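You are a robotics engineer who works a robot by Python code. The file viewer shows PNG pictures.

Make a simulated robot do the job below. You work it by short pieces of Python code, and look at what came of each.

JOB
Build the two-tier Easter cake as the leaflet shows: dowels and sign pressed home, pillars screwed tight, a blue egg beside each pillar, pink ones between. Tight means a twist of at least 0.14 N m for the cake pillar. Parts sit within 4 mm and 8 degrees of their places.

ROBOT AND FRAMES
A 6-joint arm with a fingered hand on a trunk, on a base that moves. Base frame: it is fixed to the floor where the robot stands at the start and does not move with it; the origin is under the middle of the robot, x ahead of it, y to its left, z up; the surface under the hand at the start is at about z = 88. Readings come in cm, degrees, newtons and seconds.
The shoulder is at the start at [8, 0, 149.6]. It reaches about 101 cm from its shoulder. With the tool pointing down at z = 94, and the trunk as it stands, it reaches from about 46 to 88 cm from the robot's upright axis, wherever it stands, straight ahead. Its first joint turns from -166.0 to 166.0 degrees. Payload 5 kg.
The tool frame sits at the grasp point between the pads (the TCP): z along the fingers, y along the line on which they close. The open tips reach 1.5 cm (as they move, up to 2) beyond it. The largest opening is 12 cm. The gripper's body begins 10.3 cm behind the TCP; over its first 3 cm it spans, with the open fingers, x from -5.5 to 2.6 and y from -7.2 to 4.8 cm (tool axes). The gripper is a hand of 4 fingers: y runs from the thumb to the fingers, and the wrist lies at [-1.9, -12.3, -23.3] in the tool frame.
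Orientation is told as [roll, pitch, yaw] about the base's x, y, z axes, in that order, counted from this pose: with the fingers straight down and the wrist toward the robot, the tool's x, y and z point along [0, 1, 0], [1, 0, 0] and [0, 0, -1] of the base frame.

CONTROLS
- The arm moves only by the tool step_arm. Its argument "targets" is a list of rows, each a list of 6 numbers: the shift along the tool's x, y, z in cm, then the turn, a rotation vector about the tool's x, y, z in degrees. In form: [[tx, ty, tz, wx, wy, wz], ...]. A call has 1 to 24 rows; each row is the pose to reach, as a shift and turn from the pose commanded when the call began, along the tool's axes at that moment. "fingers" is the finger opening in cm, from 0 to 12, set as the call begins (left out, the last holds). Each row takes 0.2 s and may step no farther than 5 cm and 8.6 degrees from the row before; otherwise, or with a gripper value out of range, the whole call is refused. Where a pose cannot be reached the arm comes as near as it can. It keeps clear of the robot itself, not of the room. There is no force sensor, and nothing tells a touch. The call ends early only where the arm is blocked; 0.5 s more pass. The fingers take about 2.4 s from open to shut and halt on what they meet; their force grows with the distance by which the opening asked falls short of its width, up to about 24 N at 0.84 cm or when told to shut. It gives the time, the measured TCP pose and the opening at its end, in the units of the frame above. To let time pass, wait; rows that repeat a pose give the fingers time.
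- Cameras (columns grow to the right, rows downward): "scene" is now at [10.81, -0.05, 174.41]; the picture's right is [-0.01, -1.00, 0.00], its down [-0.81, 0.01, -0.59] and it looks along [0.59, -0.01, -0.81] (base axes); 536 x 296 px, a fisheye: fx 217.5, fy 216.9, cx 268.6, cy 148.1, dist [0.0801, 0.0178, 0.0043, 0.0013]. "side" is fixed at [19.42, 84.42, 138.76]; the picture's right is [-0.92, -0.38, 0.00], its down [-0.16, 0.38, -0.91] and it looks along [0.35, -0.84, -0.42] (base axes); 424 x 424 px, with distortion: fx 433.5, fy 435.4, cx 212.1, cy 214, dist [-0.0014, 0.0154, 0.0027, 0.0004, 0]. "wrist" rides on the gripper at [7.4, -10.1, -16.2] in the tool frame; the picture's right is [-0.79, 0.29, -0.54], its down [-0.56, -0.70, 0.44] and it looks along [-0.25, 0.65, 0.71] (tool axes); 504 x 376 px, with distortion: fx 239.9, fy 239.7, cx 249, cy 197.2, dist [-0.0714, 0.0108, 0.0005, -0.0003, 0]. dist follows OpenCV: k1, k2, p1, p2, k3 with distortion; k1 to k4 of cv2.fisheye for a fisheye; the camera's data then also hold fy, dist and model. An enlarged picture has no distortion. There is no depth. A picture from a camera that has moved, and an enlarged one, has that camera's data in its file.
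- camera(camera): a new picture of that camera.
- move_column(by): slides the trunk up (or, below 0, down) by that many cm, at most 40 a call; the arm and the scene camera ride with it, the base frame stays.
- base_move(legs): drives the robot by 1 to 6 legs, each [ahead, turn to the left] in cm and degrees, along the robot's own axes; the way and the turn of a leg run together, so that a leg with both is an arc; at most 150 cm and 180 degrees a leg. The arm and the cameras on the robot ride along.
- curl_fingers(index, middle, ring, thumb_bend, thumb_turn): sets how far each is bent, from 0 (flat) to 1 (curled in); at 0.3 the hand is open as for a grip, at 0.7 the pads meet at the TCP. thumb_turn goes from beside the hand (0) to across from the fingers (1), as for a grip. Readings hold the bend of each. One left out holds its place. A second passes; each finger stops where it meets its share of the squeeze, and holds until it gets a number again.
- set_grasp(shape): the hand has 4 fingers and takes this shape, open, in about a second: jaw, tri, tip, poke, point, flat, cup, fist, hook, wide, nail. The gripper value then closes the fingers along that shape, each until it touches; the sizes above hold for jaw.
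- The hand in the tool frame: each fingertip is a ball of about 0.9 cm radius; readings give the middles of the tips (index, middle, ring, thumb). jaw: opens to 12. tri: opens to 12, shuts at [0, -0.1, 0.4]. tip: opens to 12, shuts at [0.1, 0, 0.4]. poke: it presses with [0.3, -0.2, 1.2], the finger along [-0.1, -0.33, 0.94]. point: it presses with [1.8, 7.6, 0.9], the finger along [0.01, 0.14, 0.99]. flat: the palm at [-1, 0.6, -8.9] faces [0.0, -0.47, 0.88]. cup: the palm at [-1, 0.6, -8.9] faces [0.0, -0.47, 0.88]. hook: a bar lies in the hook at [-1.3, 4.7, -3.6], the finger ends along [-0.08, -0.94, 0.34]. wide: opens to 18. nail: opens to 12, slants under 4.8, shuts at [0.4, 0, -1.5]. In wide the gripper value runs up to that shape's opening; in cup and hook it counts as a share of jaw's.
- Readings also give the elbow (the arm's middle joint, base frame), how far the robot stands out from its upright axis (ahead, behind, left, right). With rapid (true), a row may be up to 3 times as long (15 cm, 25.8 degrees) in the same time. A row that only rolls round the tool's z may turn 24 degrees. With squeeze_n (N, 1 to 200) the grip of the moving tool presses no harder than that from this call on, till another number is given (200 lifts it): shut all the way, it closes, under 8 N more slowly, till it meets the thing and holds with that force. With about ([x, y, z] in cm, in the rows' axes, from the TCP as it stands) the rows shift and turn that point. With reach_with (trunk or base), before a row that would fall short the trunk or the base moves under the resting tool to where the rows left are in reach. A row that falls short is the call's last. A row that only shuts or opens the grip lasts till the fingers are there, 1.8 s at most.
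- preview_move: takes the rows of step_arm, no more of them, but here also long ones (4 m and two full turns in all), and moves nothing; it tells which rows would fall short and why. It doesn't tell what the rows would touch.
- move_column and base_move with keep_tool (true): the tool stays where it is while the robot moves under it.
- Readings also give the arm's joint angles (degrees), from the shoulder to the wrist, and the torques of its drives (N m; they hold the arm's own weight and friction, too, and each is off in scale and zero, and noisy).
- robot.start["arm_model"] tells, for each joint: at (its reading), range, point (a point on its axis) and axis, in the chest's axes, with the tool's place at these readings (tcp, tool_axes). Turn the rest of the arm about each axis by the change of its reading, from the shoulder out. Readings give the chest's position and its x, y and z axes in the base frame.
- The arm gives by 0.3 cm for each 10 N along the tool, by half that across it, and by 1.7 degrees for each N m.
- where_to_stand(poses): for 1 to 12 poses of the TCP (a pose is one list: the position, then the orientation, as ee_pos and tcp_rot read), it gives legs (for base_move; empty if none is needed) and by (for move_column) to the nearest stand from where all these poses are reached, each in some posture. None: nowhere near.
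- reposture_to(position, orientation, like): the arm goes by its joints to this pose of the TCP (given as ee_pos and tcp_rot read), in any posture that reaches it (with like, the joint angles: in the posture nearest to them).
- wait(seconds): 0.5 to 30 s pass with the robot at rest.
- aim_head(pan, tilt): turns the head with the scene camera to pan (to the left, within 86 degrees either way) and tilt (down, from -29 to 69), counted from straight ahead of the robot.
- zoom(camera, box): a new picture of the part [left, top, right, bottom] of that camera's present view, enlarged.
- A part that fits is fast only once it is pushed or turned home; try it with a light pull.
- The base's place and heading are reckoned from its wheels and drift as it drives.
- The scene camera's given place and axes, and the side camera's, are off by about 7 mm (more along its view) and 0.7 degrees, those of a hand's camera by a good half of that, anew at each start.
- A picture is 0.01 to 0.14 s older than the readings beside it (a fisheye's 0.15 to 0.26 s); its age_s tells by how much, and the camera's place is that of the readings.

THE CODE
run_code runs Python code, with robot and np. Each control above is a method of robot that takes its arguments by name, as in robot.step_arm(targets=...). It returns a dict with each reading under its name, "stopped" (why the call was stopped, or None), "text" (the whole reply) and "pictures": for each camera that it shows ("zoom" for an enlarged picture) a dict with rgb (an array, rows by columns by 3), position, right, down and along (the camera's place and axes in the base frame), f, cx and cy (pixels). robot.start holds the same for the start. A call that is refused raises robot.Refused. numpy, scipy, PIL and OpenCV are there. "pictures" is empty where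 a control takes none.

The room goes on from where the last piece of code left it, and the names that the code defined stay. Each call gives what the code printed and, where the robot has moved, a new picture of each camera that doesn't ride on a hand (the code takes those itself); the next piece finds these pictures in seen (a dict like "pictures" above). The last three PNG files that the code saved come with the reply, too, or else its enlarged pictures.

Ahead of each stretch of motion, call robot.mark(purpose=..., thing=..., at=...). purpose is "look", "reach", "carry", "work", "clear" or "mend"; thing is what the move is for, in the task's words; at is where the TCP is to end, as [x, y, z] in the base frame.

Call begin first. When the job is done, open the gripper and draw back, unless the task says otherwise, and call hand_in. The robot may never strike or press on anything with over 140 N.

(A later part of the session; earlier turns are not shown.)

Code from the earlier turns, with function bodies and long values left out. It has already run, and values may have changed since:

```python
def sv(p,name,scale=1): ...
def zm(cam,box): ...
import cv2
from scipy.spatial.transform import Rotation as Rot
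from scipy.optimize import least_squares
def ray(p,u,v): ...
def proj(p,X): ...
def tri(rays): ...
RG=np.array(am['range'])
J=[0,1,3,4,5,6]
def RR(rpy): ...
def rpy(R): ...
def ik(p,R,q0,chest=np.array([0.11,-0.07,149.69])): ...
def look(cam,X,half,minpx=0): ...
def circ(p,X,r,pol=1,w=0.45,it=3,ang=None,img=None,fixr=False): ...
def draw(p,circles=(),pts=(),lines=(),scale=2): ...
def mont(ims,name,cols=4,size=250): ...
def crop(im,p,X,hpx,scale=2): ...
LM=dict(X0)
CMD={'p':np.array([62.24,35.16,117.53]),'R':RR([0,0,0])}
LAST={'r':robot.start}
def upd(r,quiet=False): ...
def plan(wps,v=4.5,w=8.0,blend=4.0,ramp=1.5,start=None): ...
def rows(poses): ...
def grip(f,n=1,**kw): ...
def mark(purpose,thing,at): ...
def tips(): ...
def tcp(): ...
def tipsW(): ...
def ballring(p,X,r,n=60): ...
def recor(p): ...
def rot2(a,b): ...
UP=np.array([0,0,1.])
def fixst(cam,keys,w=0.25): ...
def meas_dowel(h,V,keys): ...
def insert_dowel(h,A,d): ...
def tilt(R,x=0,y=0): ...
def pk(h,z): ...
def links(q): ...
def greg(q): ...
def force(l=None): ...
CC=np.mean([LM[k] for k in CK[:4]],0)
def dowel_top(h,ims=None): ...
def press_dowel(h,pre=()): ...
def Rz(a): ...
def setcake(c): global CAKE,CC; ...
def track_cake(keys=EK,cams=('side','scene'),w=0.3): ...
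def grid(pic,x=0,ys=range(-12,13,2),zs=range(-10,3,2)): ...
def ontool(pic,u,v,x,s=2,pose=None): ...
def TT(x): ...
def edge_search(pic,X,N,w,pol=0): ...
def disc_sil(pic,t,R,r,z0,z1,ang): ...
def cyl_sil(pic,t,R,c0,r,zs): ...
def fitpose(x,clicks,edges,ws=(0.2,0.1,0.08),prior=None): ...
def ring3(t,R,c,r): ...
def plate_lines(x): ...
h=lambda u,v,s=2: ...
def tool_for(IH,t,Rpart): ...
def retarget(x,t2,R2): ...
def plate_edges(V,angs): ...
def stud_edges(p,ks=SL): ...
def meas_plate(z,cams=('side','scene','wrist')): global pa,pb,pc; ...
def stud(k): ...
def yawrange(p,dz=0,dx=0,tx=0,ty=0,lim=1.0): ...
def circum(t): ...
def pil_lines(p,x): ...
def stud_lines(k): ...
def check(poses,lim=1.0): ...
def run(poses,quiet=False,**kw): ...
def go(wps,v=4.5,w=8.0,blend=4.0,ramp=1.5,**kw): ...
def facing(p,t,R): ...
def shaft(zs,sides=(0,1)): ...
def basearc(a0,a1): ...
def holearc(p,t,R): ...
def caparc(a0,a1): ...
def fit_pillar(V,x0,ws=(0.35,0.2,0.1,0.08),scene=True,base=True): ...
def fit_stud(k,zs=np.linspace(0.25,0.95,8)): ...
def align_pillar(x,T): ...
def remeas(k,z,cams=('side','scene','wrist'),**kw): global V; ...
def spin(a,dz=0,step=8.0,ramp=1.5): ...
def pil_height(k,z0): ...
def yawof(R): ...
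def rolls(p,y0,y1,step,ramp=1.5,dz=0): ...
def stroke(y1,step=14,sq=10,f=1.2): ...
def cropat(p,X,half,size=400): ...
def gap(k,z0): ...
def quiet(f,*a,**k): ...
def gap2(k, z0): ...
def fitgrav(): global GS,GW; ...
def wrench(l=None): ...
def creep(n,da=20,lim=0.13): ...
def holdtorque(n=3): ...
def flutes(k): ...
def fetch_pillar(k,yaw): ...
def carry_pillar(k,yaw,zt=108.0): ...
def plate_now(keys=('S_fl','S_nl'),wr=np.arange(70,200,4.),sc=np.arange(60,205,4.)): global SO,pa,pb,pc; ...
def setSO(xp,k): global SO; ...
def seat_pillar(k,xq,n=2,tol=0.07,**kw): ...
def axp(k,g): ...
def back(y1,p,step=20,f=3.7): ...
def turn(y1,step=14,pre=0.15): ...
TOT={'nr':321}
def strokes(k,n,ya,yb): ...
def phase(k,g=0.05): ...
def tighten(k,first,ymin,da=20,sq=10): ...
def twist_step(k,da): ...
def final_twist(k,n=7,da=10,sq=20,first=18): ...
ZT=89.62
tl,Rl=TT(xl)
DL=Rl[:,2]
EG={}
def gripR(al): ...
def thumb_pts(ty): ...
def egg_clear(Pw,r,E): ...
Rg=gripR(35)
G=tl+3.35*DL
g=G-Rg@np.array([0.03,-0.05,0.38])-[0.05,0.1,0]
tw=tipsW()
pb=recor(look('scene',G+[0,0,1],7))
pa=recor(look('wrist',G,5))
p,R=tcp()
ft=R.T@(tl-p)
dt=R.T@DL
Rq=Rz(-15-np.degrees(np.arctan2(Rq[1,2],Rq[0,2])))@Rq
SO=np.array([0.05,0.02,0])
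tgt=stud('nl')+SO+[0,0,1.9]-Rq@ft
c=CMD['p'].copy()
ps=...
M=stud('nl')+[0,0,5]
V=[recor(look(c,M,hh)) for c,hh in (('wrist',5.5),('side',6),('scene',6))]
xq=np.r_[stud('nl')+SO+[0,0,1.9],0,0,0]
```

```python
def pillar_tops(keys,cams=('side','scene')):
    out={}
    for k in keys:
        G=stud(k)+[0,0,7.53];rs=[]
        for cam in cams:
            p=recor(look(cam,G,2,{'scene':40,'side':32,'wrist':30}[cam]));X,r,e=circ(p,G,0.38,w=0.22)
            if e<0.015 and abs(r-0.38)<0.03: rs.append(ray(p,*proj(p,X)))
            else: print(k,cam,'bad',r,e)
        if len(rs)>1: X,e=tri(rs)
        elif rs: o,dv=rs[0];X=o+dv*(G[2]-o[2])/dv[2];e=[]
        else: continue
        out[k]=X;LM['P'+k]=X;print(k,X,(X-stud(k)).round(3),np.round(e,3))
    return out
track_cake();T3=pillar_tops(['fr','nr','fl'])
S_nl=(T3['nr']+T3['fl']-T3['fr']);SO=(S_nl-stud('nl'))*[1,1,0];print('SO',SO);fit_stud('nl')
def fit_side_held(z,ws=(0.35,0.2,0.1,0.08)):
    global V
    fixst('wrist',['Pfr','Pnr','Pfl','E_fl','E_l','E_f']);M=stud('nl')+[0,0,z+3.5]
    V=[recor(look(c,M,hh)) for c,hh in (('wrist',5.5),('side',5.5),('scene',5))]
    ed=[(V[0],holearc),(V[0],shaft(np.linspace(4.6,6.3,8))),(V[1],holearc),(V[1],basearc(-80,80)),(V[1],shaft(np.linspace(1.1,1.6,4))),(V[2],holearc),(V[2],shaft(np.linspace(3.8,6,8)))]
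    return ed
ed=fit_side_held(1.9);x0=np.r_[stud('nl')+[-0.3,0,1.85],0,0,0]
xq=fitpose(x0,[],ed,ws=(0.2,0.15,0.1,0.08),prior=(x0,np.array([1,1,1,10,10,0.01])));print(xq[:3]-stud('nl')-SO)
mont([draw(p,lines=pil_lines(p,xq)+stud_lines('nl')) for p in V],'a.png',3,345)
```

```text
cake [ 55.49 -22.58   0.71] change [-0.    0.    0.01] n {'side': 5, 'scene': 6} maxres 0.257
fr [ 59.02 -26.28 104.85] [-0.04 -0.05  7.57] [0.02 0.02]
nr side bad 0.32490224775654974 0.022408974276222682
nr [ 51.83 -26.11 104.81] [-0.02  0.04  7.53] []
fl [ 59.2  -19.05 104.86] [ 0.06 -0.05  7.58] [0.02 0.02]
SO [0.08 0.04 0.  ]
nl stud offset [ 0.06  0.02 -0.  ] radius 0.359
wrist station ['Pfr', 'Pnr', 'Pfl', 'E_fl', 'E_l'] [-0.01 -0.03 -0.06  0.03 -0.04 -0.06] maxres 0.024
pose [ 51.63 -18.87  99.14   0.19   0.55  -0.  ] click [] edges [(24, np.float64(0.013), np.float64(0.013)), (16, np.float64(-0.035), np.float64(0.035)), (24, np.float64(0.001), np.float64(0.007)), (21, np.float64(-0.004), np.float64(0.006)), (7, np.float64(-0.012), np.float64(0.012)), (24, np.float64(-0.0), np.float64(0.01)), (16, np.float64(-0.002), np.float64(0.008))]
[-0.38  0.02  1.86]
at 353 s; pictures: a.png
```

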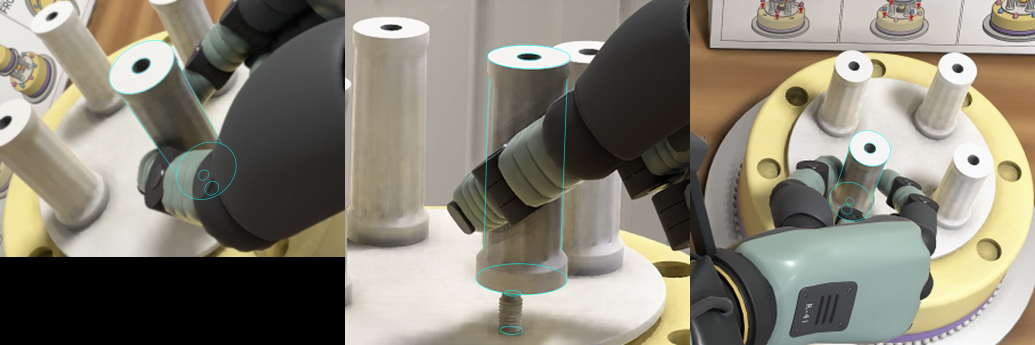

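```python
SO=np.array([0.065,0.03,0])
def meas_nl(z):
    ed=fit_side_held(z);x0=np.r_[stud('nl')+SO+[0,0,z],0,0,0]
    x=fitpose(x0,[],ed,ws=(0.2,0.15,0.1,0.08),prior=(x0,np.array([1,1,1,10,10,0.01])));print('rel',x[:3]-stud('nl')-SO);return x
p,R=align_pillar(xq,stud('nl')+SO+[0,0,1.52]);go([(p,R,0.4)],w=2.5,ramp=1);F0=force()[0]
quiet(track_cake);xq=meas_nl(1.52);e=xq[:3]-stud('nl')-SO
if np.hypot(*e[:2])<0.11:
    c=CMD['p']-[e[0],e[1],0];run(check([(c-[0,0,0.2],CMD['R']),(c-[0,0,e[2]-1.05],CMD['R'])]));F=force()[0]-F0;print(F)
    if F[2]<2.5:
        c=CMD['p'].copy();run(check([(c-[0,0,0.3],CMD['R']),(c-[0,0,0.62],CMD['R'])]));print(force()[0]-F0);quiet(track_cake);xq=meas_nl(0.45)
    else: xq=meas_nl(1.2)
mont([draw(p,lines=pil_lines(p,xq)+stud_lines('nl')) for p in V],'a.png',3,345)
```

```text
t 353.5 ee [51.73, -18.8, 102.37] [55.7, 0.3, -105.4] d [-0.11  0.11  0.05] [ 0.2  -0.33 -0.35] w 2.15 
cake [ 55.5  -22.57   0.72] change [0.   0.01 0.01] n {'side': 4, 'scene': 5} maxres 0.052
wrist station ['Pfr', 'Pnr', 'E_fl', 'E_l'] [-0.06  0.03  0.02  0.01 -0.12 -0.04] maxres 0.021
pose [ 52.1  -18.92  98.85   0.01  -0.75   0.  ] click [] edges [(22, np.float64(0.003), np.float64(0.034)), (13, np.float64(-0.021), np.float64(0.021)), (24, np.float64(0.0), np.float64(0.006)), (20, np.float64(-0.005), np.float64(0.006)), (5, np.float64(-0.005), np.float64(0.011)), (24, np.float64(0.009), np.float64(0.017)), (15, np.float64(-0.004), np.float64(0.01))]
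rel [ 0.11 -0.03  1.57]
t 354.4 ee [51.83, -18.68, 101.79] [55.6, 0.3, -105.2] d [ 0.1  0.2 -0. ] [ 0.23 -0.23 -0.15] w 2.15 
[ 2.22 -2.19 -1.35]
t 355.0 ee [51.79, -18.71, 101.17] [55.7, 0.4, -105.4] d [ 0.06  0.17 -0.  ] [ 0.3  -0.36 -0.36] w 2.15 
[ 1.66 -2.25  0.16]
cake [ 55.49 -22.57   0.7 ] change [-0.    0.   -0.01] n {'side': 4, 'scene': 5} maxres 0.044
wrist station ['Pfr', 'Pnr', 'Pfl', 'E_fl', 'E_l'] [-0.12 -0.01 -0.01  0.04 -0.04  0.  ] maxres 0.038
pose [ 51.92 -18.89  97.69   0.56   0.68  -0.  ] click [] edges [(24, np.float64(0.012), np.float64(0.012)), (15, np.float64(-0.021), np.float64(0.021)), (24, np.float64(-0.003), np.float64(0.016)), (21, np.float64(-0.003), np.float64(0.004)), (6, np.float64(-0.007), np.float64(0.02)), (24, np.float64(0.007), np.float64(0.029)), (16, np.float64(-0.007), np.float64(0.007))]
rel [-0.07  0.01  0.41]
at 355 s; pictures: scene, side, a.png
```

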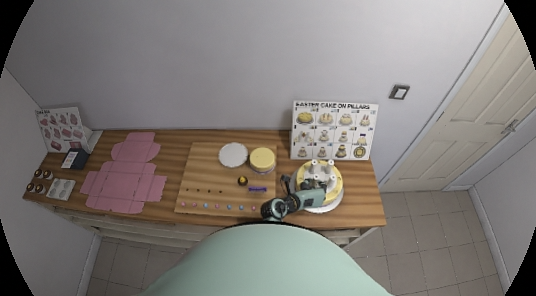

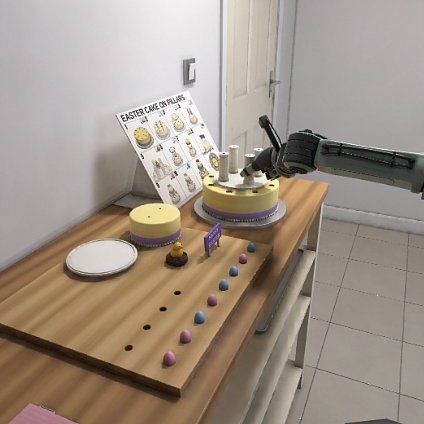

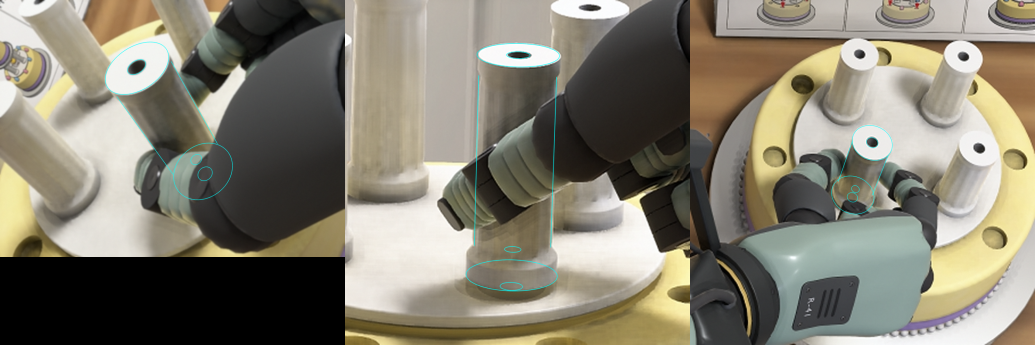

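```python
mark('clear','pillar',CMD['p']+[0,0,8]);grip(3.8,quiet=True)
c=CMD['p'].copy();bk=-CMD['R'][:,2]*[1,1,0];bk/=np.linalg.norm(bk);a=axp('nl',0.43)
Rm=RR([0,0,-35])
ps=plan([(c+bk*2.0+[0,0,2],None,1.5),(c+bk*2.5+[0,0,8.5],None,2.5),(np.r_[a[:2],109.3],Rm,3),(np.r_[a[:2],108.5],RR([0,0,30]),3)],blend=1.5,w=8.3)
run(check(ps))
mark('reach','pillar',a);upd(robot.set_grasp(shape='tri'),True)
grip(3.8,quiet=True)
T4=pillar_tops(['fr','nr','fl']);V=[recor(look(c_,stud('nl')+[0,0,4.5],hh)) for c_,hh in (('wrist',5),('side',5.5),('scene',6))]
xq=fit_pillar(V,np.r_[stud('nl')+SO+[0,0,0.43],0,0,0],ws=(0.4,0.25,0.15,0.08));print(xq[:3]-stud('nl')-SO)
mont([draw(p,lines=pil_lines(p,xq)+stud_lines('nl')) for p in V],'a.png',3,345)
```

```text
t 357.7 ee [49.82, -18.36, 103.86] [55.5, 0.3, -105.3] d [-2.17  0.53 -4.64] [  55.31  -42.24 -122.41] w 3.74 
clock: 357.7
ee_pos: [49.82, -18.36, 103.86]
tcp_rot: [55.5, 0.3, -105.3]
gripper_width: 3.74
shape: tip
bend: [0.56, 0.93, 0.95, 0.57, 1.0]
fingertips: [[0.11, 2.89, 0.57], [-1.12, -0.53, -5.57], [-3.33, -0.78, -6.63], [0.03, -2.91, 0.31]]
joint angles: [2.6, -17.7, 0.0, 113.8, -55.2, -62.8, 134.3]
joint torques: [0.19, 5.87, 0.54, 10.42, -1.63, 0.76, -0.15]
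elbow: [-0.87, 0.5, 115.93]
out of reach, approached as far as the arm can: row 3 (row 3: the arm would meet the robot's body; short by 0.5 cm and 0.0 degrees)
joints allow a turn about the tool's z of: [90.0, 0.0]
trunk travel left (down, up): [-83.5, 0.5]
robot x, y, heading: [0.2, 0.44, 0.1]
stands out: [52.6, 29.6, 33.8, 33.8]
chest position: [-0.06, -0.05, 155.6]
chest axes: [[1.0, 0.0, 0.0003], [0.0, 1.0, 0.0], [-0.0003, 0.0, 1.0]]
head pan, tilt: [-0.6, 53.9]
Traceback (most recent call last):
  File "code101", line 6, in <module>
    run(check(ps))
    ~~~^^^^^^^^^^^
  File "code59", line 16, in run
    print(r['text']);CMD['p'],CMD['R']=tcp();raise RuntimeError('stopped')
                                             ^^^^^^^^^^^^^^^^^^^^^^^^^^^^^
RuntimeError: stopped
at 358 s; pictures: scene, side
```

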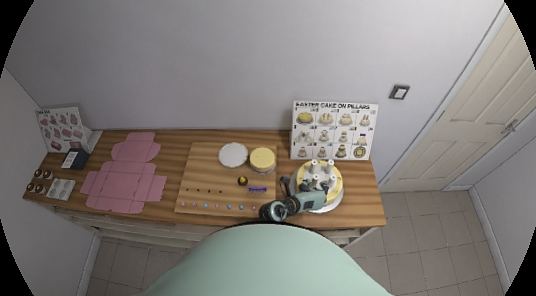

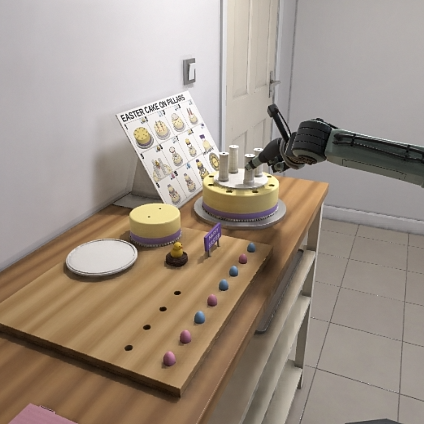

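```python
def sync():
    pv=robot.preview_move(targets=[[0,0,0,0,0,0]]);ft_=np.array(pv['fingertips at the last pose, as now bent (base frame)'])
    p,R=tcp();d=(ft_-tipsW()).mean(0);print('commanded minus reading',d);return d
def preview(ps):
    idx=np.unique(np.round(np.linspace(0,len(ps)-1,min(24,len(ps)))).astype(int))
    t=robot.preview_move(targets=rows([ps[i] for i in idx]))['text']
    if 'every row is in reach' not in t: raise RuntimeError(t)
    return ps
_check=check
def check(poses,lim=1.0): return preview(_check(poses,lim))
d=sync();CMD['p']=CMD['p']+d
c=CMD['p'].copy();R1=Rot.from_rotvec(Rot.from_matrix(Rm@CMD['R'].T).as_rotvec()*0.25).as_matrix()@CMD['R']
ps=plan([(c+[0.8,0,2.5],None,1.5),(c+[1.5,0,5.8],R1,2.5),(np.r_[a[:2],109.3],Rm,3),(np.r_[a[:2],108.5],RR([0,0,30]),3)],blend=1.5,w=8.3)
run(check(ps))
mark('reach','pillar',a);upd(robot.set_grasp(shape='tri'),True);sync()
track_cake(cams=('side','scene','wrist'));V=[recor(look(c_,stud('nl')+[0,0,4.5],hh)) for c_,hh in (('wrist',5),('side',5.5),('scene',6))]
xq=fit_pillar(V,np.r_[stud('nl')+SO+[0,0,0.43],0,0,0],ws=(0.4,0.25,0.15,0.08));print(xq[:3]-stud('nl')-SO)
mont([draw(p,lines=pil_lines(p,xq)+stud_lines('nl')) for p in V],'a.png',3,345)
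```

```text
commanded minus reading [0.11 0.07 0.02]
t 362.3 ee [51.91, -18.74, 108.53] [-0.3, 0.2, 30.3] d [-0.08  0.15  0.03] [-0.36  0.02  0.3 ] w 3.75 
commanded minus reading [ 0.13 -0.09  0.02]
cake [ 55.49 -22.58   0.71] change [-0.01 -0.01  0.01] n {'side': 4, 'scene': 4, 'wrist': 6} maxres 0.034
pose [ 51.96 -18.9   97.7    0.07   0.05  -0.  ] click [] edges [(24, np.float64(0.007), np.float64(0.008)), (10, np.float64(-0.047), np.float64(0.047)), (19, np.float64(-0.027), np.float64(0.027)), (18, np.float64(-0.001), np.float64(0.006)), (21, np.float64(-0.009), np.float64(0.016)), (24, np.float64(-0.002), np.float64(0.01)), (16, np.float64(0.015), np.float64(0.017))]
[-0.03  0.01  0.42]
at 363 s; pictures: scene, side, a.png
```

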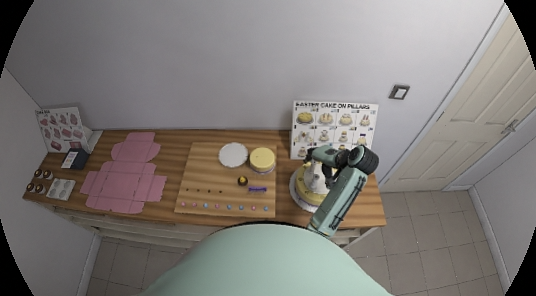

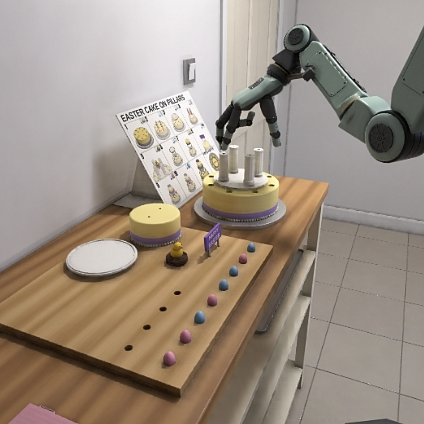

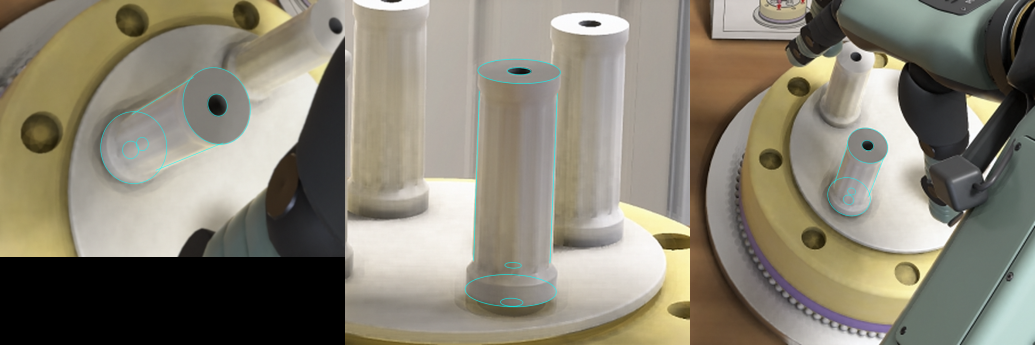

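```python
CMD['p']=CMD['p']+[-0.05,0.08,0]
SO=np.array([0.05,0.04,0]);a=axp('nl',0.43)
grip(3.7,quiet=True)
go([(a+[0,0,2],[0,0,42],1.2),(a,[0,0,54],1.0)],blend=0.8,w=7)
mark('work','pillar',a-[0,0,0.4]);TOT['nl']=0
strokes('nl',3,54,-98)
```

```text
t 367.7 ee [52.04, -18.92, 104.52] [-0.4, 0.2, 54.3] d [ 0.07 -0.03  0.01] [-0.4  -0.21  0.3 ] w 3.82 
turned to -98 W [-4.13  3.24  2.55 -0.01] d [0.02 0.03 0.34] tips x [ 1.16 -1.23 -0.13]
nl gap 0.414
cake [ 55.49 -22.57   0.7 ] change [ 0.    0.01 -0.01] n {'side': 5, 'scene': 3} maxres 0.031
total 152 expected 0.377
turned to -98 W [-3.42  3.05  0.65 -0.01] d [-0.11 -0.04  0.24] tips x [ 1.12 -1.04 -0.13]
nl gap 0.354
cake [ 55.49 -22.58   0.67] change [ 0.   -0.01 -0.03] n {'side': 4, 'scene': 3} maxres 0.032
total 304 expected 0.324
turned to -98 W [-2.5   2.95  1.63  0.  ] d [-0.08  0.1   0.14] tips x [ 1.21 -1.24 -0.04]
nl gap 0.3
cake [ 55.5  -22.58   0.73] change [0.   0.   0.06] n {'side': 4, 'scene': 3} maxres 0.027
total 456 expected 0.272
at 393 s; pictures: scene, side, a.png
```

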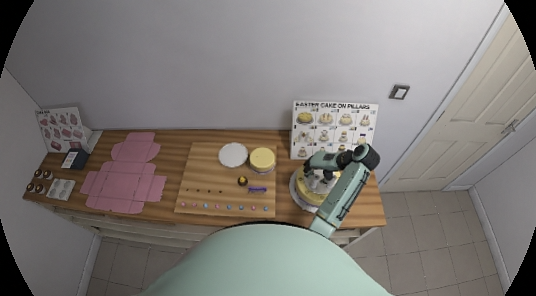

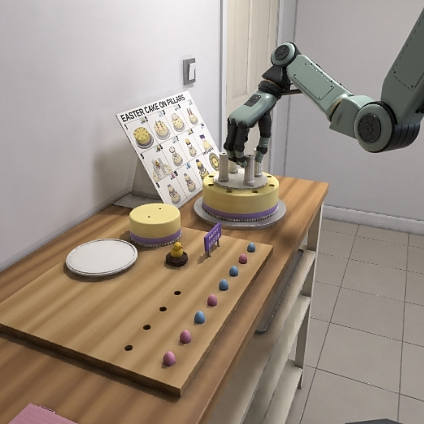

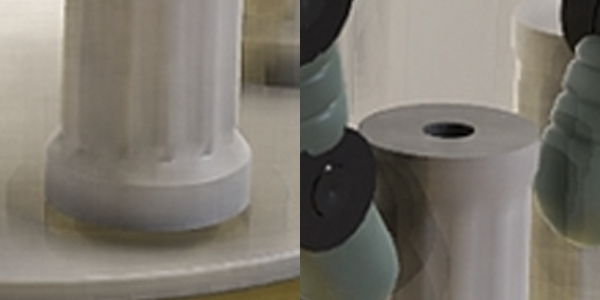

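```python
SO=np.array([0.02,0.08,0])
strokes('nl',3,54,-98)
assert TOT['nl']==6*152
grip(1.2,squeeze_n=10,quiet=True);turn(-98);TOT['nl']+=152
back(30,axp('nl',0.06));quiet(gap2,'nl',0.07);final_twist('nl',n=11)
```

```text
turned to -98 W [-2.66  1.83 -0.13  0.02] d [-0.1  -0.05  0.16] tips x [ 1.15 -1.09 -0.09]
nl gap 0.266
cake [ 55.5  -22.57   0.71] change [ 0.    0.01 -0.02] n {'side': 5, 'scene': 3} maxres 0.021
total 608 expected 0.219
turned to -98 W [-2.24  3.08  0.54 -0.04] d [-0.02 -0.07  0.1 ] tips x [ 1.12 -1.17 -0.04]
nl gap 0.203
cake [ 55.5  -22.58   0.7 ] change [ 0.   -0.01 -0.01] n {'side': 6, 'scene': 3} maxres 0.022
total 760 expected 0.166
turned to -98 W [-2.97  3.    2.09 -0.04] d [-0.03 -0.01  0.15] tips x [ 1.04 -1.07 -0.1 ]
nl gap 0.132
cake [ 55.51 -22.57   0.72] change [0.   0.01 0.02] n {'side': 4, 'scene': 3} maxres 0.019
total 912 expected 0.113
turned to -98 W [-3.53  4.24  1.83  0.01] d [-0.02  0.05  0.01] tips x [ 1.03 -1.11  0.06]
nl gap 0.098
base [-0.59  0.15 -0.29  0.02]
12 W [-3.23  0.82  2.6  -0.  ] flute step 16.0 tips x [ 1.24 -1.17  0.02] cake [ 55.52 -22.58   0.66]
2 W [-2.34  1.01  1.56  0.09] flute step 10.8 tips x [ 1.22 -1.17 -0.05] cake [ 55.51 -22.57   0.83]
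-8 W [-2.    2.01  1.53  0.2 ] flute step 5.4 tips x [ 1.22 -1.17 -0.25] cake [ 55.51 -22.57   0.83]
-18 W [-1.27  1.94 -0.01  0.24] flute step 5.4 tips x [ 1.17 -1.17 -0.29] cake [ 55.51 -22.58   0.77]
-28 W [-3.32  2.74  1.94  0.22] flute step 6.5 tips x [ 1.17 -1.17 -0.29] cake [ 55.51 -22.59   0.66]
-38 W [-2.99  2.29  1.2   0.4 ] flute step 8.7 tips x [ 1.17 -1.17 -0.25] cake [ 55.51 -22.59   0.68]
at 433 s; pictures: scene, side, a.png
```

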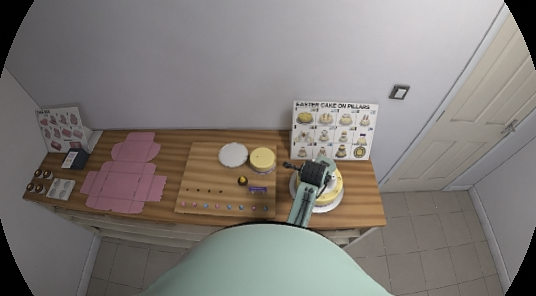

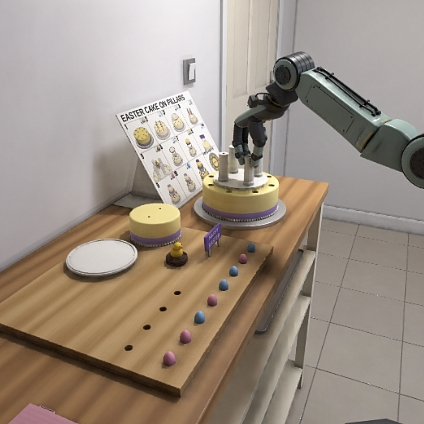

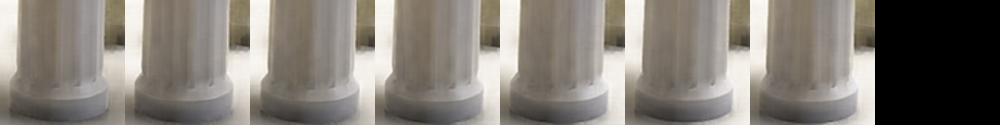

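```python
mark('clear','pillar',CMD['p']+[0,0,4]);grip(3.8,quiet=True)
fixst('scene',['T1','T2','T3','T4','h1','h2'])
CH=np.array([58,10.5,92]);pb=recor(look('scene',CH,3.5));pc=recor(look('side',CH,3.5))
sv(draw(pb,scale=1.6),'a.png');sv(draw(pc),'b.png')
sv(zm('side',[138,130,170,162]),'c.png',1.6)
```

```text
scene station ['T1', 'T2', 'T4', 'h1'] [ 0.02 -0.01  0.02  0.01 -0.02  0.02] maxres 0.023
at 434 s; pictures: scene, side, a.png, b.png, c.png
```

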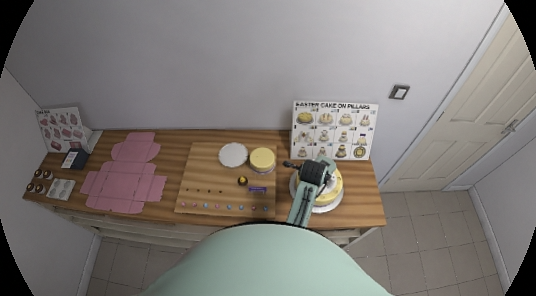

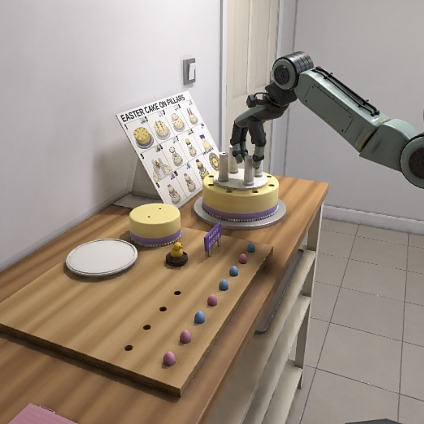

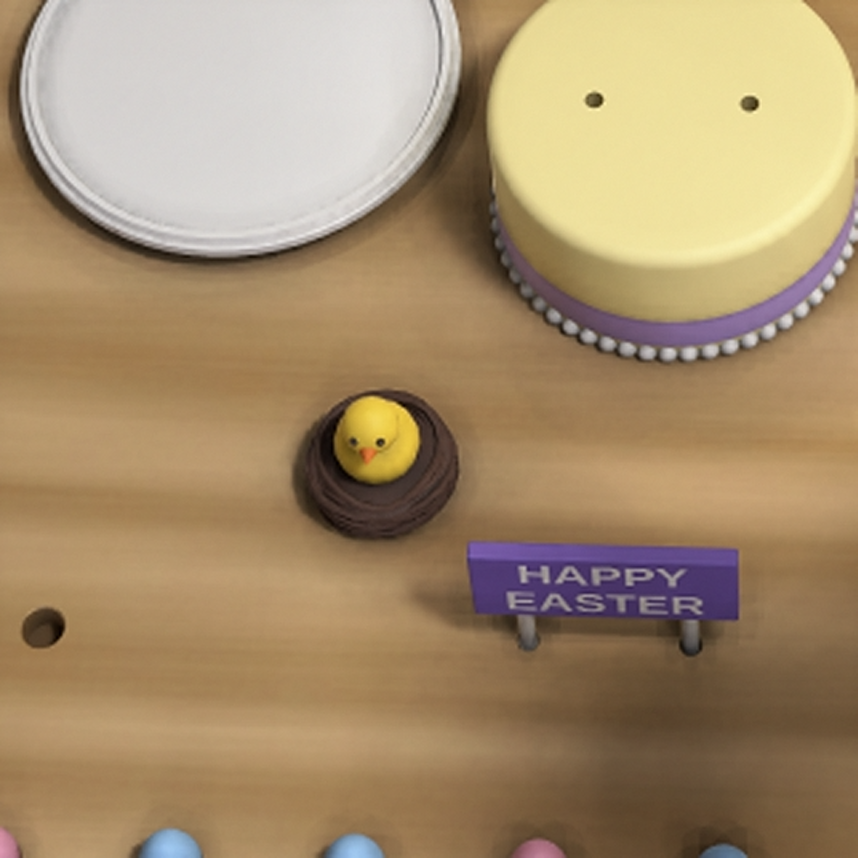

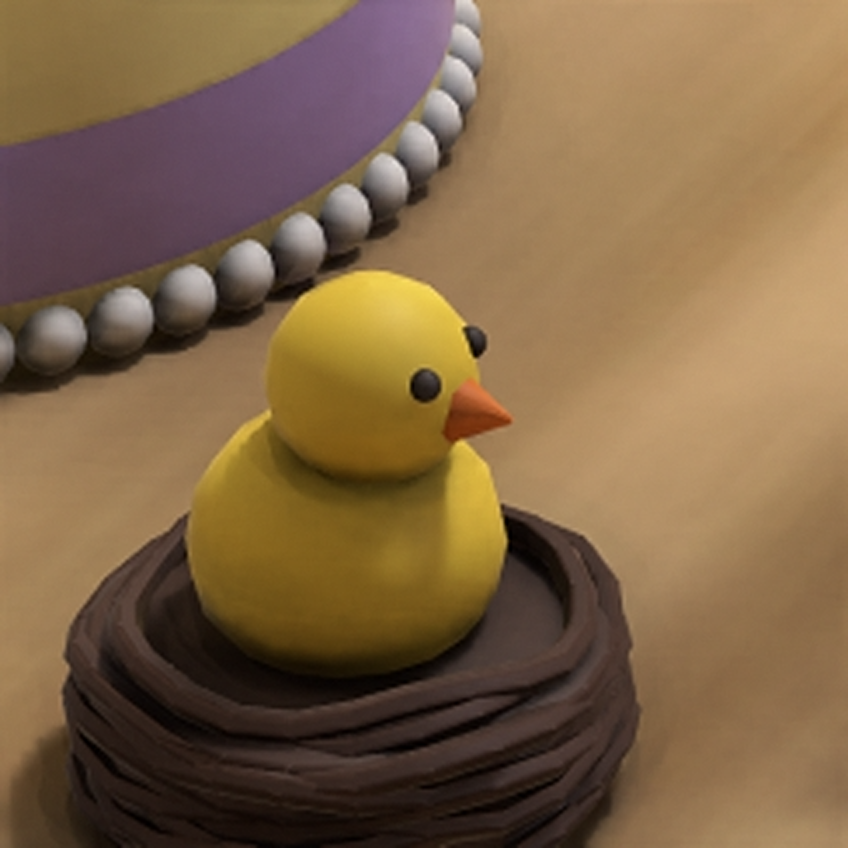

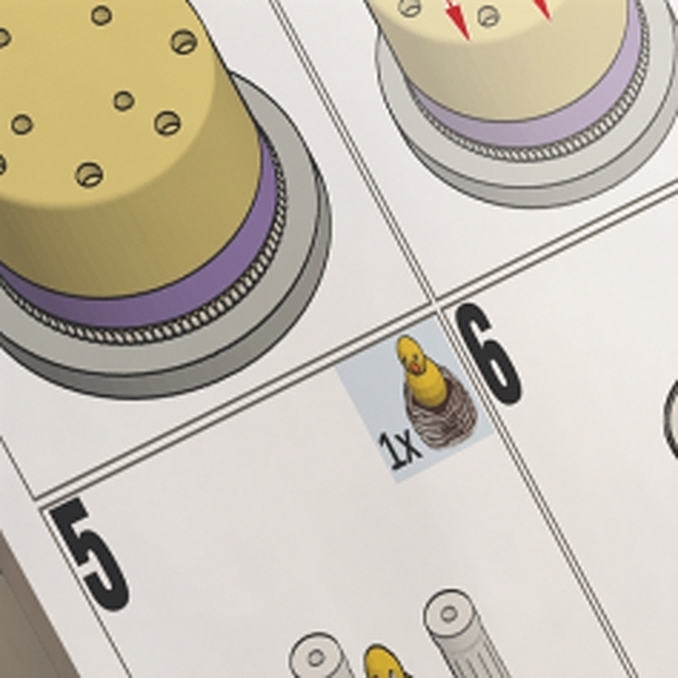

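```python
pts={'head':((370,421),(374,376)),'body':((377,441),(346,540)),'beak':((367,463),(512,419)),'eyeR':((353,441),(425,385)),'eyeL':((380,442),(474,342))}
CHK={}
for k,(a,b) in pts.items():
    X,e=tri([ray(pb,*h(*a,1.6)),ray(pc,*h(*b))]);CHK[k]=X;print(k,X,np.round(e,2))
sc=np.linalg.norm(CHK['head']-pc['position'])/pc['f']/2;print('r head',106*sc,'body',159*sc,'nest',286*sc)
N0=tri([ray(pb,*h(382,465,1.6)),ray(pc,*h(352,700))]);print('nest',N0)
pc2=recor(look('side',N0[0],3.5));N=N0[0]
sv(np.hstack([draw(pc2,[([*N[:2],ZT],2.2),([*N[:2],ZT+1.0],2.4,(0,255,0))],scale=1.2),cv2.resize(crop(draw(pb,[([*N[:2],ZT],2.2),([*N[:2],ZT+1.0],2.4,(0,255,0))]),pb,N,70),(509,509))]),'a.png')
def yawrange2(p,tx=0,ty=0,y0=0):
    ch=np.array(LAST['r']['chest position']);out=[];q0,e=ik(p,tilt(RR([0,0,y0]),tx,ty),np.array([0,10,0,110,0,-90,0.]),ch)
    for s in (-1,1):
        q=q0;y=y0
        while abs(y)<260:
            q2,e=ik(p,tilt(RR([0,0,y+5*s]),tx,ty),q,ch)
            if e>0.02 or np.minimum(q2-RG[:,0],RG[:,1]-q2)[J].min()<1: break
            q=q2;y+=5*s
        out.append(y)
    return out
for tx in (0,-15):
    print(tx,[yawrange2(np.r_[CHK['head'][:2],z],tx) for z in (94,104,110.5)],[yawrange2(np.r_[CC[:2],z],tx) for z in (101.5,110.5)])
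sv(zm('side',[136,148,172,184]),'c.png',1.6)
```

```text
head [57.47 12.33 93.58] [0.08 0.08]
body [57.74 12.31 91.91] [0.01 0.01]
beak [56.16 12.34 93.43] [0.03 0.03]
eyeR [56.71 12.77 93.84] [0.01 0.01]
eyeL [56.68 11.95 93.83] [0.02 0.02]
r head 0.8808191228012591 body 1.3212286842018885 nest 2.3765497086901894
nest (array([57.73, 12.31, 90.36]), [np.float64(0.0014860938366617004), np.float64(0.001486093836659094)])
0 [[-110, 185], [-70, 105], [-55, 90]] [[-120, 80], [-95, 50]]
-15 [[-110, 125], [-75, 110], [-65, 95]] [[-120, 80], [-105, 60]]
at 434 s; pictures: a.png, c.png
```

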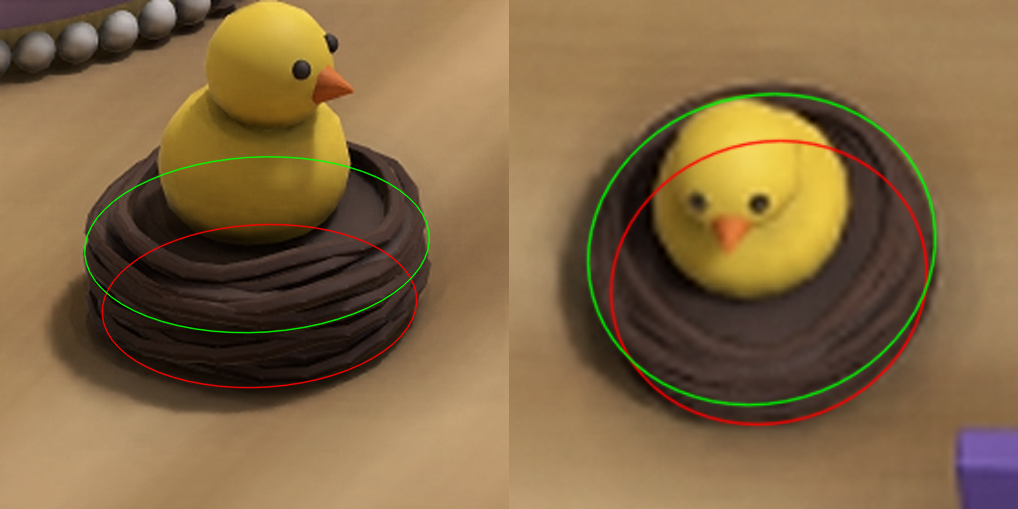

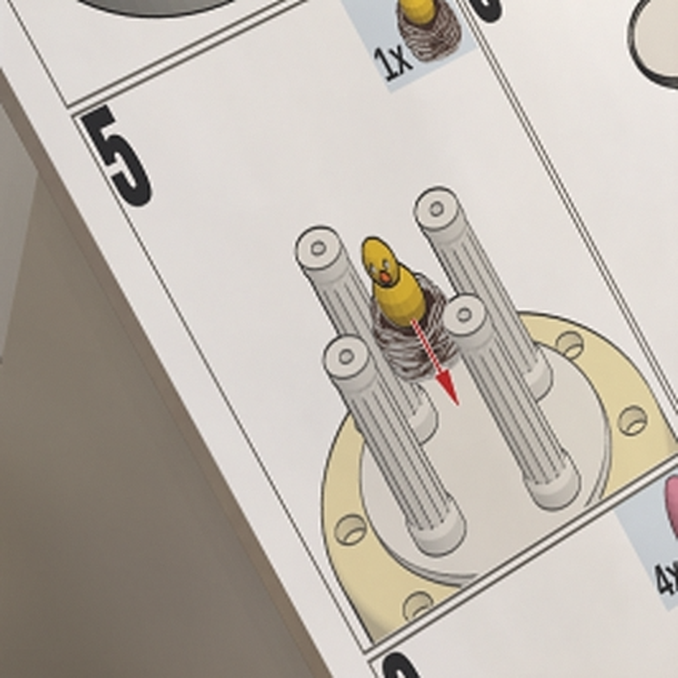

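```python
pp=look('side',np.array([59.04,-26.21,105.28]),14);pose=(np.array([59.03,-26.12,104.45]),RR([3.9,0.1,-116.0]))
for n,u,v,x in [('ring PIP',460,287,-4.4),('ring DIP',403,259,-4.3),('ring tip',400,197,-3.25),('mid DIP',430,350,-2.2),('mid tip',388,380,-1.24),('thumb IP',313,333,-1.2),('thumb MCP',298,243,-1.3),('thumb tip',308,385,0)]:
    print(n,ontool(pp,u,v,x,1.6,pose))
pp=look('side',np.array([52.65,39.23,103.]),11);pose=(np.array([52.55,39.35,99.86]),RR([0,0,30.2]))
for n,u,v,x in [('ring PIP',325,347,-2.3),('ring DIP',447,325,-2.3),('ring tip',457,243,-3.26),('idx PIP',250,467,2.1),('idx DIP',301,557,2.05),('idx tip',350,582,1.06),('mid PIP',196,420,0),('thumb IP',583,483,1.25),('thumb MCP',617,355,1.5),('thumb tip',535,540,0),('thumb CMC',545,175,0.5),('idx MCP',255,245,1.2)]:
    print(n,ontool(pp,u,v,x,2,pose))
sv(np.zeros((8,8,3),np.uint8),'a.png')
```

```text
ring PIP [-4.4   2.15 -4.01]
ring DIP [-4.3  -1.18 -5.7 ]
ring tip [-3.25 -0.54 -7.82]
mid DIP [-2.2   3.09 -0.55]
mid tip [-1.24  1.73  0.77]
thumb IP [-1.2  -2.79 -2.1 ]
thumb MCP [-1.3  -4.05 -6.04]
thumb tip [ 0.   -1.68  0.68]
ring PIP [-2.3   2.59 -4.4 ]
ring DIP [-2.3  -0.55 -4.81]
ring tip [-3.26 -0.91 -6.68]
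idx PIP [ 2.1   4.05 -3.79]
idx DIP [ 2.05  3.14 -1.01]
idx tip [1.06 2.18 0.57]
mid PIP [ 0.    5.59 -3.92]
thumb IP [ 1.25 -3.86 -2.03]
thumb MCP [ 1.5  -4.92 -5.87]
thumb tip [ 0.   -2.48  0.48]
thumb CMC [  0.5   -3.46 -10.44]
idx MCP [ 1.2   3.41 -9.41]
at 434 s; pictures: a.png
```

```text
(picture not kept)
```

```python
c=CMD['p'].copy();go([(np.r_[c[:2],108.8],None,2.5)],ramp=1)
Rc=tilt(RR([0,0,-91]),-12,-5);HD=CHK['head'].copy();g=HD-Rc@np.array([0.04,-0.03,0.42])
mark('reach','chick',g);upd(robot.set_grasp(shape='tip'),True)
go([(np.r_[55,-6,107.5],tilt(RR([0,0,-62]),-8,-3),4),(np.r_[g[:2],102],tilt(RR([0,0,-76]),-12,-5),3),(g+[0,0,3],Rc,1.5)],blend=3,fingers=3.0)
print(tips());tw=tipsW();print(tw[[0,3]]-HD)
pc=recor(look('side',HD+[0,0,3],7));pa=recor(look('wrist',HD,4));pb=recor(look('scene',HD+[0,0,3],7))
mont([draw(p,lines=[ballring(p,t,0.9) for t in tw[[0,3]]]+[ballring(p,HD,0.88),ballring(p,CHK['body'],1.32)]) for p in (pc,pa,pb)],'a.png',2,500)
```

```text
t 435.4 ee [52.06, -18.76, 108.86] [0.1, -0.2, -38.0] d [0.1  0.08 0.06] [-0.04 -0.22  0.  ] w 3.97 
Traceback (most recent call last):
  File "code108", line 5, in <module>
    go([(np.r_[55,-6,107.5],tilt(RR([0,0,-62]),-8,-3),4),(np.r_[g[:2],102],tilt(RR([0,0,-76]),-12,-5),3),(g+[0,0,3],Rc,1.5)],blend=3,fingers=3.0)
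    ~~^^^^^^^^^^^^^^^^^^^^^^^^^^^^^^^^^^^^^^^^^^^^^^^^^^^^^^^^^^^^^^^^^^^^^^^^^^^^^^^^^^^^^^^^^^^^^^^^^^^^^^^^^^^^^^^^^^^^^^^^^^^^^^^^^^^^^^^^^^^
  File "code59", line 18, in go
    def go(wps,v=4.5,w=8.0,blend=4.0,ramp=1.5,**kw): return run(check(plan(wps,v,w,blend,ramp),0 if kw.pop('edge',0) else 1),**kw)
                                                                ~~~~~^^^^^^^^^^^^^^^^^^^^^^^^^^^^^^^^^^^^^^^^^^^^^^^^^^^^^^^
  File "code102", line 11, in check
    def check(poses,lim=1.0): return preview(_check(poses,lim))
                                             ~~~~~~^^^^^^^^^^^
  File "code59", line 7, in check
    if worst>0.02 or m.min()<lim: raise RuntimeError(f'not reachable {worst:.2f} {m.round(0)}')
                                  ^^^^^^^^^^^^^^^^^^^^^^^^^^^^^^^^^^^^^^^^^^^^^^^^^^^^^^^^^^^^^
RuntimeError: not reachable 0.19 [132.  68.  23. 113.   0.  61.]
at 436 s; pictures: scene, side
```

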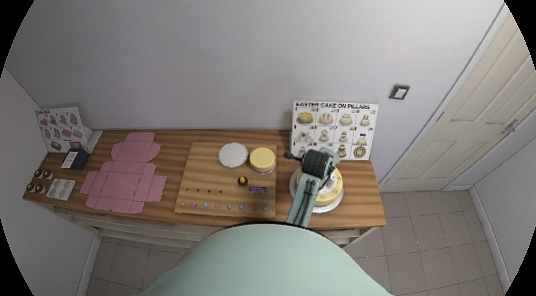

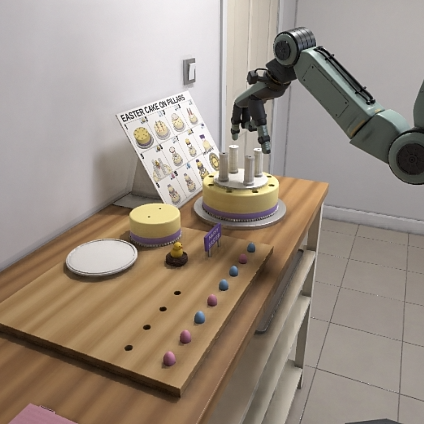

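```python
for tx,ty in ((-12,-5),(-12,-2),(-12,0),(-16,0)):
    print(tx,ty,[yawrange2(np.r_[HD[:2],z],tx,ty)[0] for z in (94,97,100,104)],[yawrange2(np.r_[CC[:2],z],tx,ty)[0] for z in (101.7,106,110.3)],[yawrange2(np.r_[56,y,110.3],tx,ty)[0] for y in (-12,0)])
sv(np.zeros((8,8,3),np.uint8),'a.png')
```

```text
-12 -5 [-110, -85, -75, -70] [-115, -105, -100] [-85, -70]
-12 -2 [-115, -90, -80, -70] [-120, -110, -105] [-90, -70]
-12 0 [-115, -90, -80, -75] [-120, -110, -105] [-90, -75]
-16 0 [-105, -90, -80, -75] [-120, -110, -105] [-90, -75]
at 436 s; pictures: a.png
```

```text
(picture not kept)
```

```python
Tc=lambda y:tilt(RR([0,0,y]),-12,-3.5)
Rc=Tc(-91);g=HD-Rc@np.array([0.04,-0.03,0.42])
go([(np.r_[55,-6,108],Tc(-55),3.6),(np.r_[g[:2],102.5],Tc(-68),3),(g+[0,0,2.6],Tc(-83),1.5)],blend=2.5,fingers=3.0)
print(tips());tw=tipsW();print(tw[[0,3]]-HD)
pc=recor(look('side',HD+[0,0,3],7));pa=recor(look('wrist',HD,4));pb=recor(look('scene',HD+[0,0,3],7))
mont([draw(p,lines=[ballring(p,t,0.9) for t in tw[[0,3]]]+[ballring(p,HD,0.88),ballring(p,CHK['body'],1.32)]) for p in (pc,pa,pb)],'a.png',2,500)
```

```text
t 442.2 ee [57.43, 12.29, 96.46] [-3.4, -12.0, -82.4] d [-0.03 -0.1  -0.13] [ 0.01 -0.15  0.26] w 2.97 
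[[ 0.06  2.37  0.46]
 [-1.22 -0.47 -5.58]
 [-3.23 -0.75 -6.62]
 [ 0.03 -2.61  0.29]]
[[ 0.31 -2.43  2.92]
 [-0.36  2.43  2.06]]
at 442 s; pictures: scene, side, a.png
```

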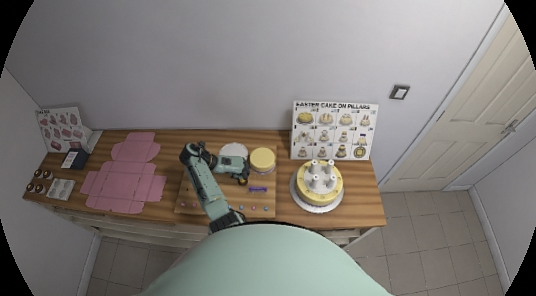

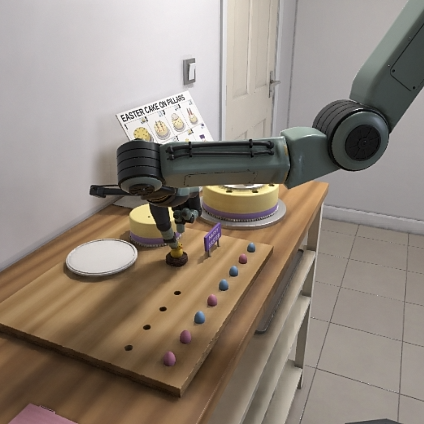

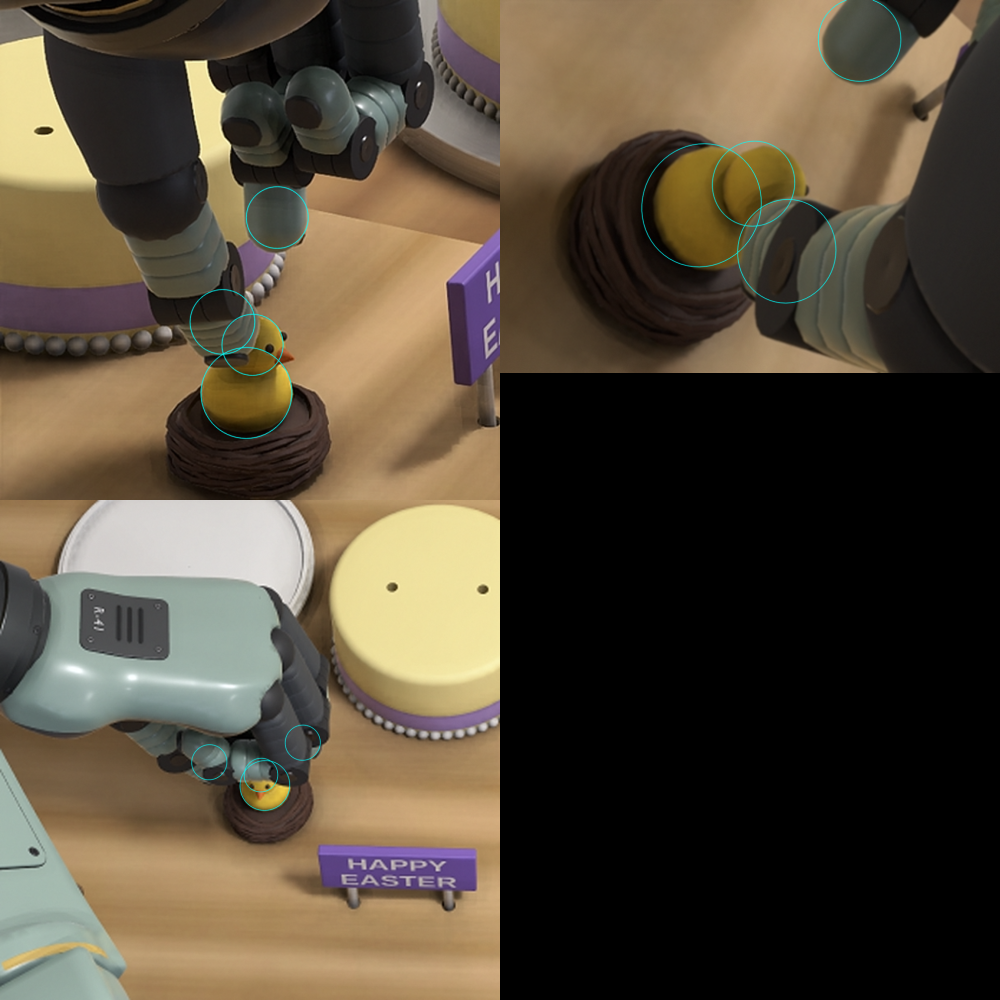

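```python
def fitball(p,X,r,ang,w=0.25):
    for ww in (w,0.1):
        Rg_=ballring(p,X,r,72)[:-1][[int(a/5)%72 for a in ang]];N=(Rg_-X)/r;U,n,sc,ok=edge_search(p,Rg_,N,ww)
        s=least_squares(lambda d:(((proj(p,Rg_+d[0]*p['right']+d[1]*p['down'])-U)*n).sum(1)/sc)[ok],[0,0],loss='cauchy',f_scale=0.02)
        X=X+s.x[0]*p['right']+s.x[1]*p['down']
    return ray(p,*proj(p,X)),np.median(np.abs(s.fun))
rw,e=fitball(pa,HD+0.2*pa['right'],0.88,np.arange(230,360,5));print(e)
p_=recor(look('side',HD,3.5));rs=ray(p_,*proj(p_,HD));X,e=tri([rw,rs]);print(X,X-HD,e)
fixst('wrist',['T4','h1','h2','T3']);pa2=recor(pa);print(tri([ray(pa2,*proj(pa,X)),rs]))
sv(draw(pa,lines=[ballring(pa,X,0.88)],scale=1.3),'a.png')
```

```text
0.009814898664932965
[57.33 12.51 93.76] [-0.14  0.18  0.19] [np.float64(0.06876796121861564), np.float64(0.0687679612186284)]
wrist station ['h1', 'h2'] [-0.23 -0.07 -0.03  0.06 -0.06 -0.01] maxres 0.003
(array([57.49, 12.38, 93.55]), [np.float64(0.056727570451506976), np.float64(0.05672757045150114)])
at 442 s; pictures: a.png
```

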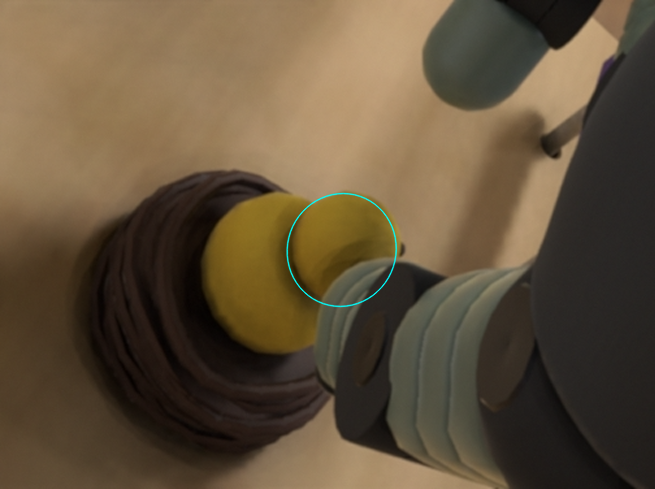

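```python
g2=g+[-0.12,-0.03,0.08]
go([(g2,Rc,0.8)],ramp=1,w=4)
def tipview(X,r,ang):
    global pa
    pa=look('wrist',X,3);rw,e=fitball(pa,X,r,ang);p,R=tcp();t=tips();mid=p+R@((t[0]+t[3])/2);o,dv=rw
    off=(o+dv*((mid-o)@dv))-mid;print('fit',round(e,3),'ball minus pinch centre, tool',R.T@off,'base',off)
    sv(draw(pa,lines=[ballring(pa,mid+off,r)]+[ballring(pa,q,0.9) for q in tipsW()[[0,3]]],scale=1.5),'a.png');return off
off=tipview(HD+[-0.12,-0.03,0.08],0.88,np.arange(230,360,5))
pc=look('side',HD,3.5);sv(draw(pc,lines=[ballring(pc,q,0.9) for q in tipsW()[[0,3]]]+[ballring(pc,HD,0.88)],scale=1.3),'b.png')
```

```text
t 443.5 ee [57.42, 12.27, 93.97] [-3.4, -12.4, -90.5] d [ 0.08 -0.09 -0.1 ] [-0.41 -0.14  0.16] w 2.97 
fit 0.006 ball minus pinch centre, tool [-0.15 -0.04 -0.04] base [-0.15  0.05  0.04]
at 444 s; pictures: scene, side, a.png, b.png
```

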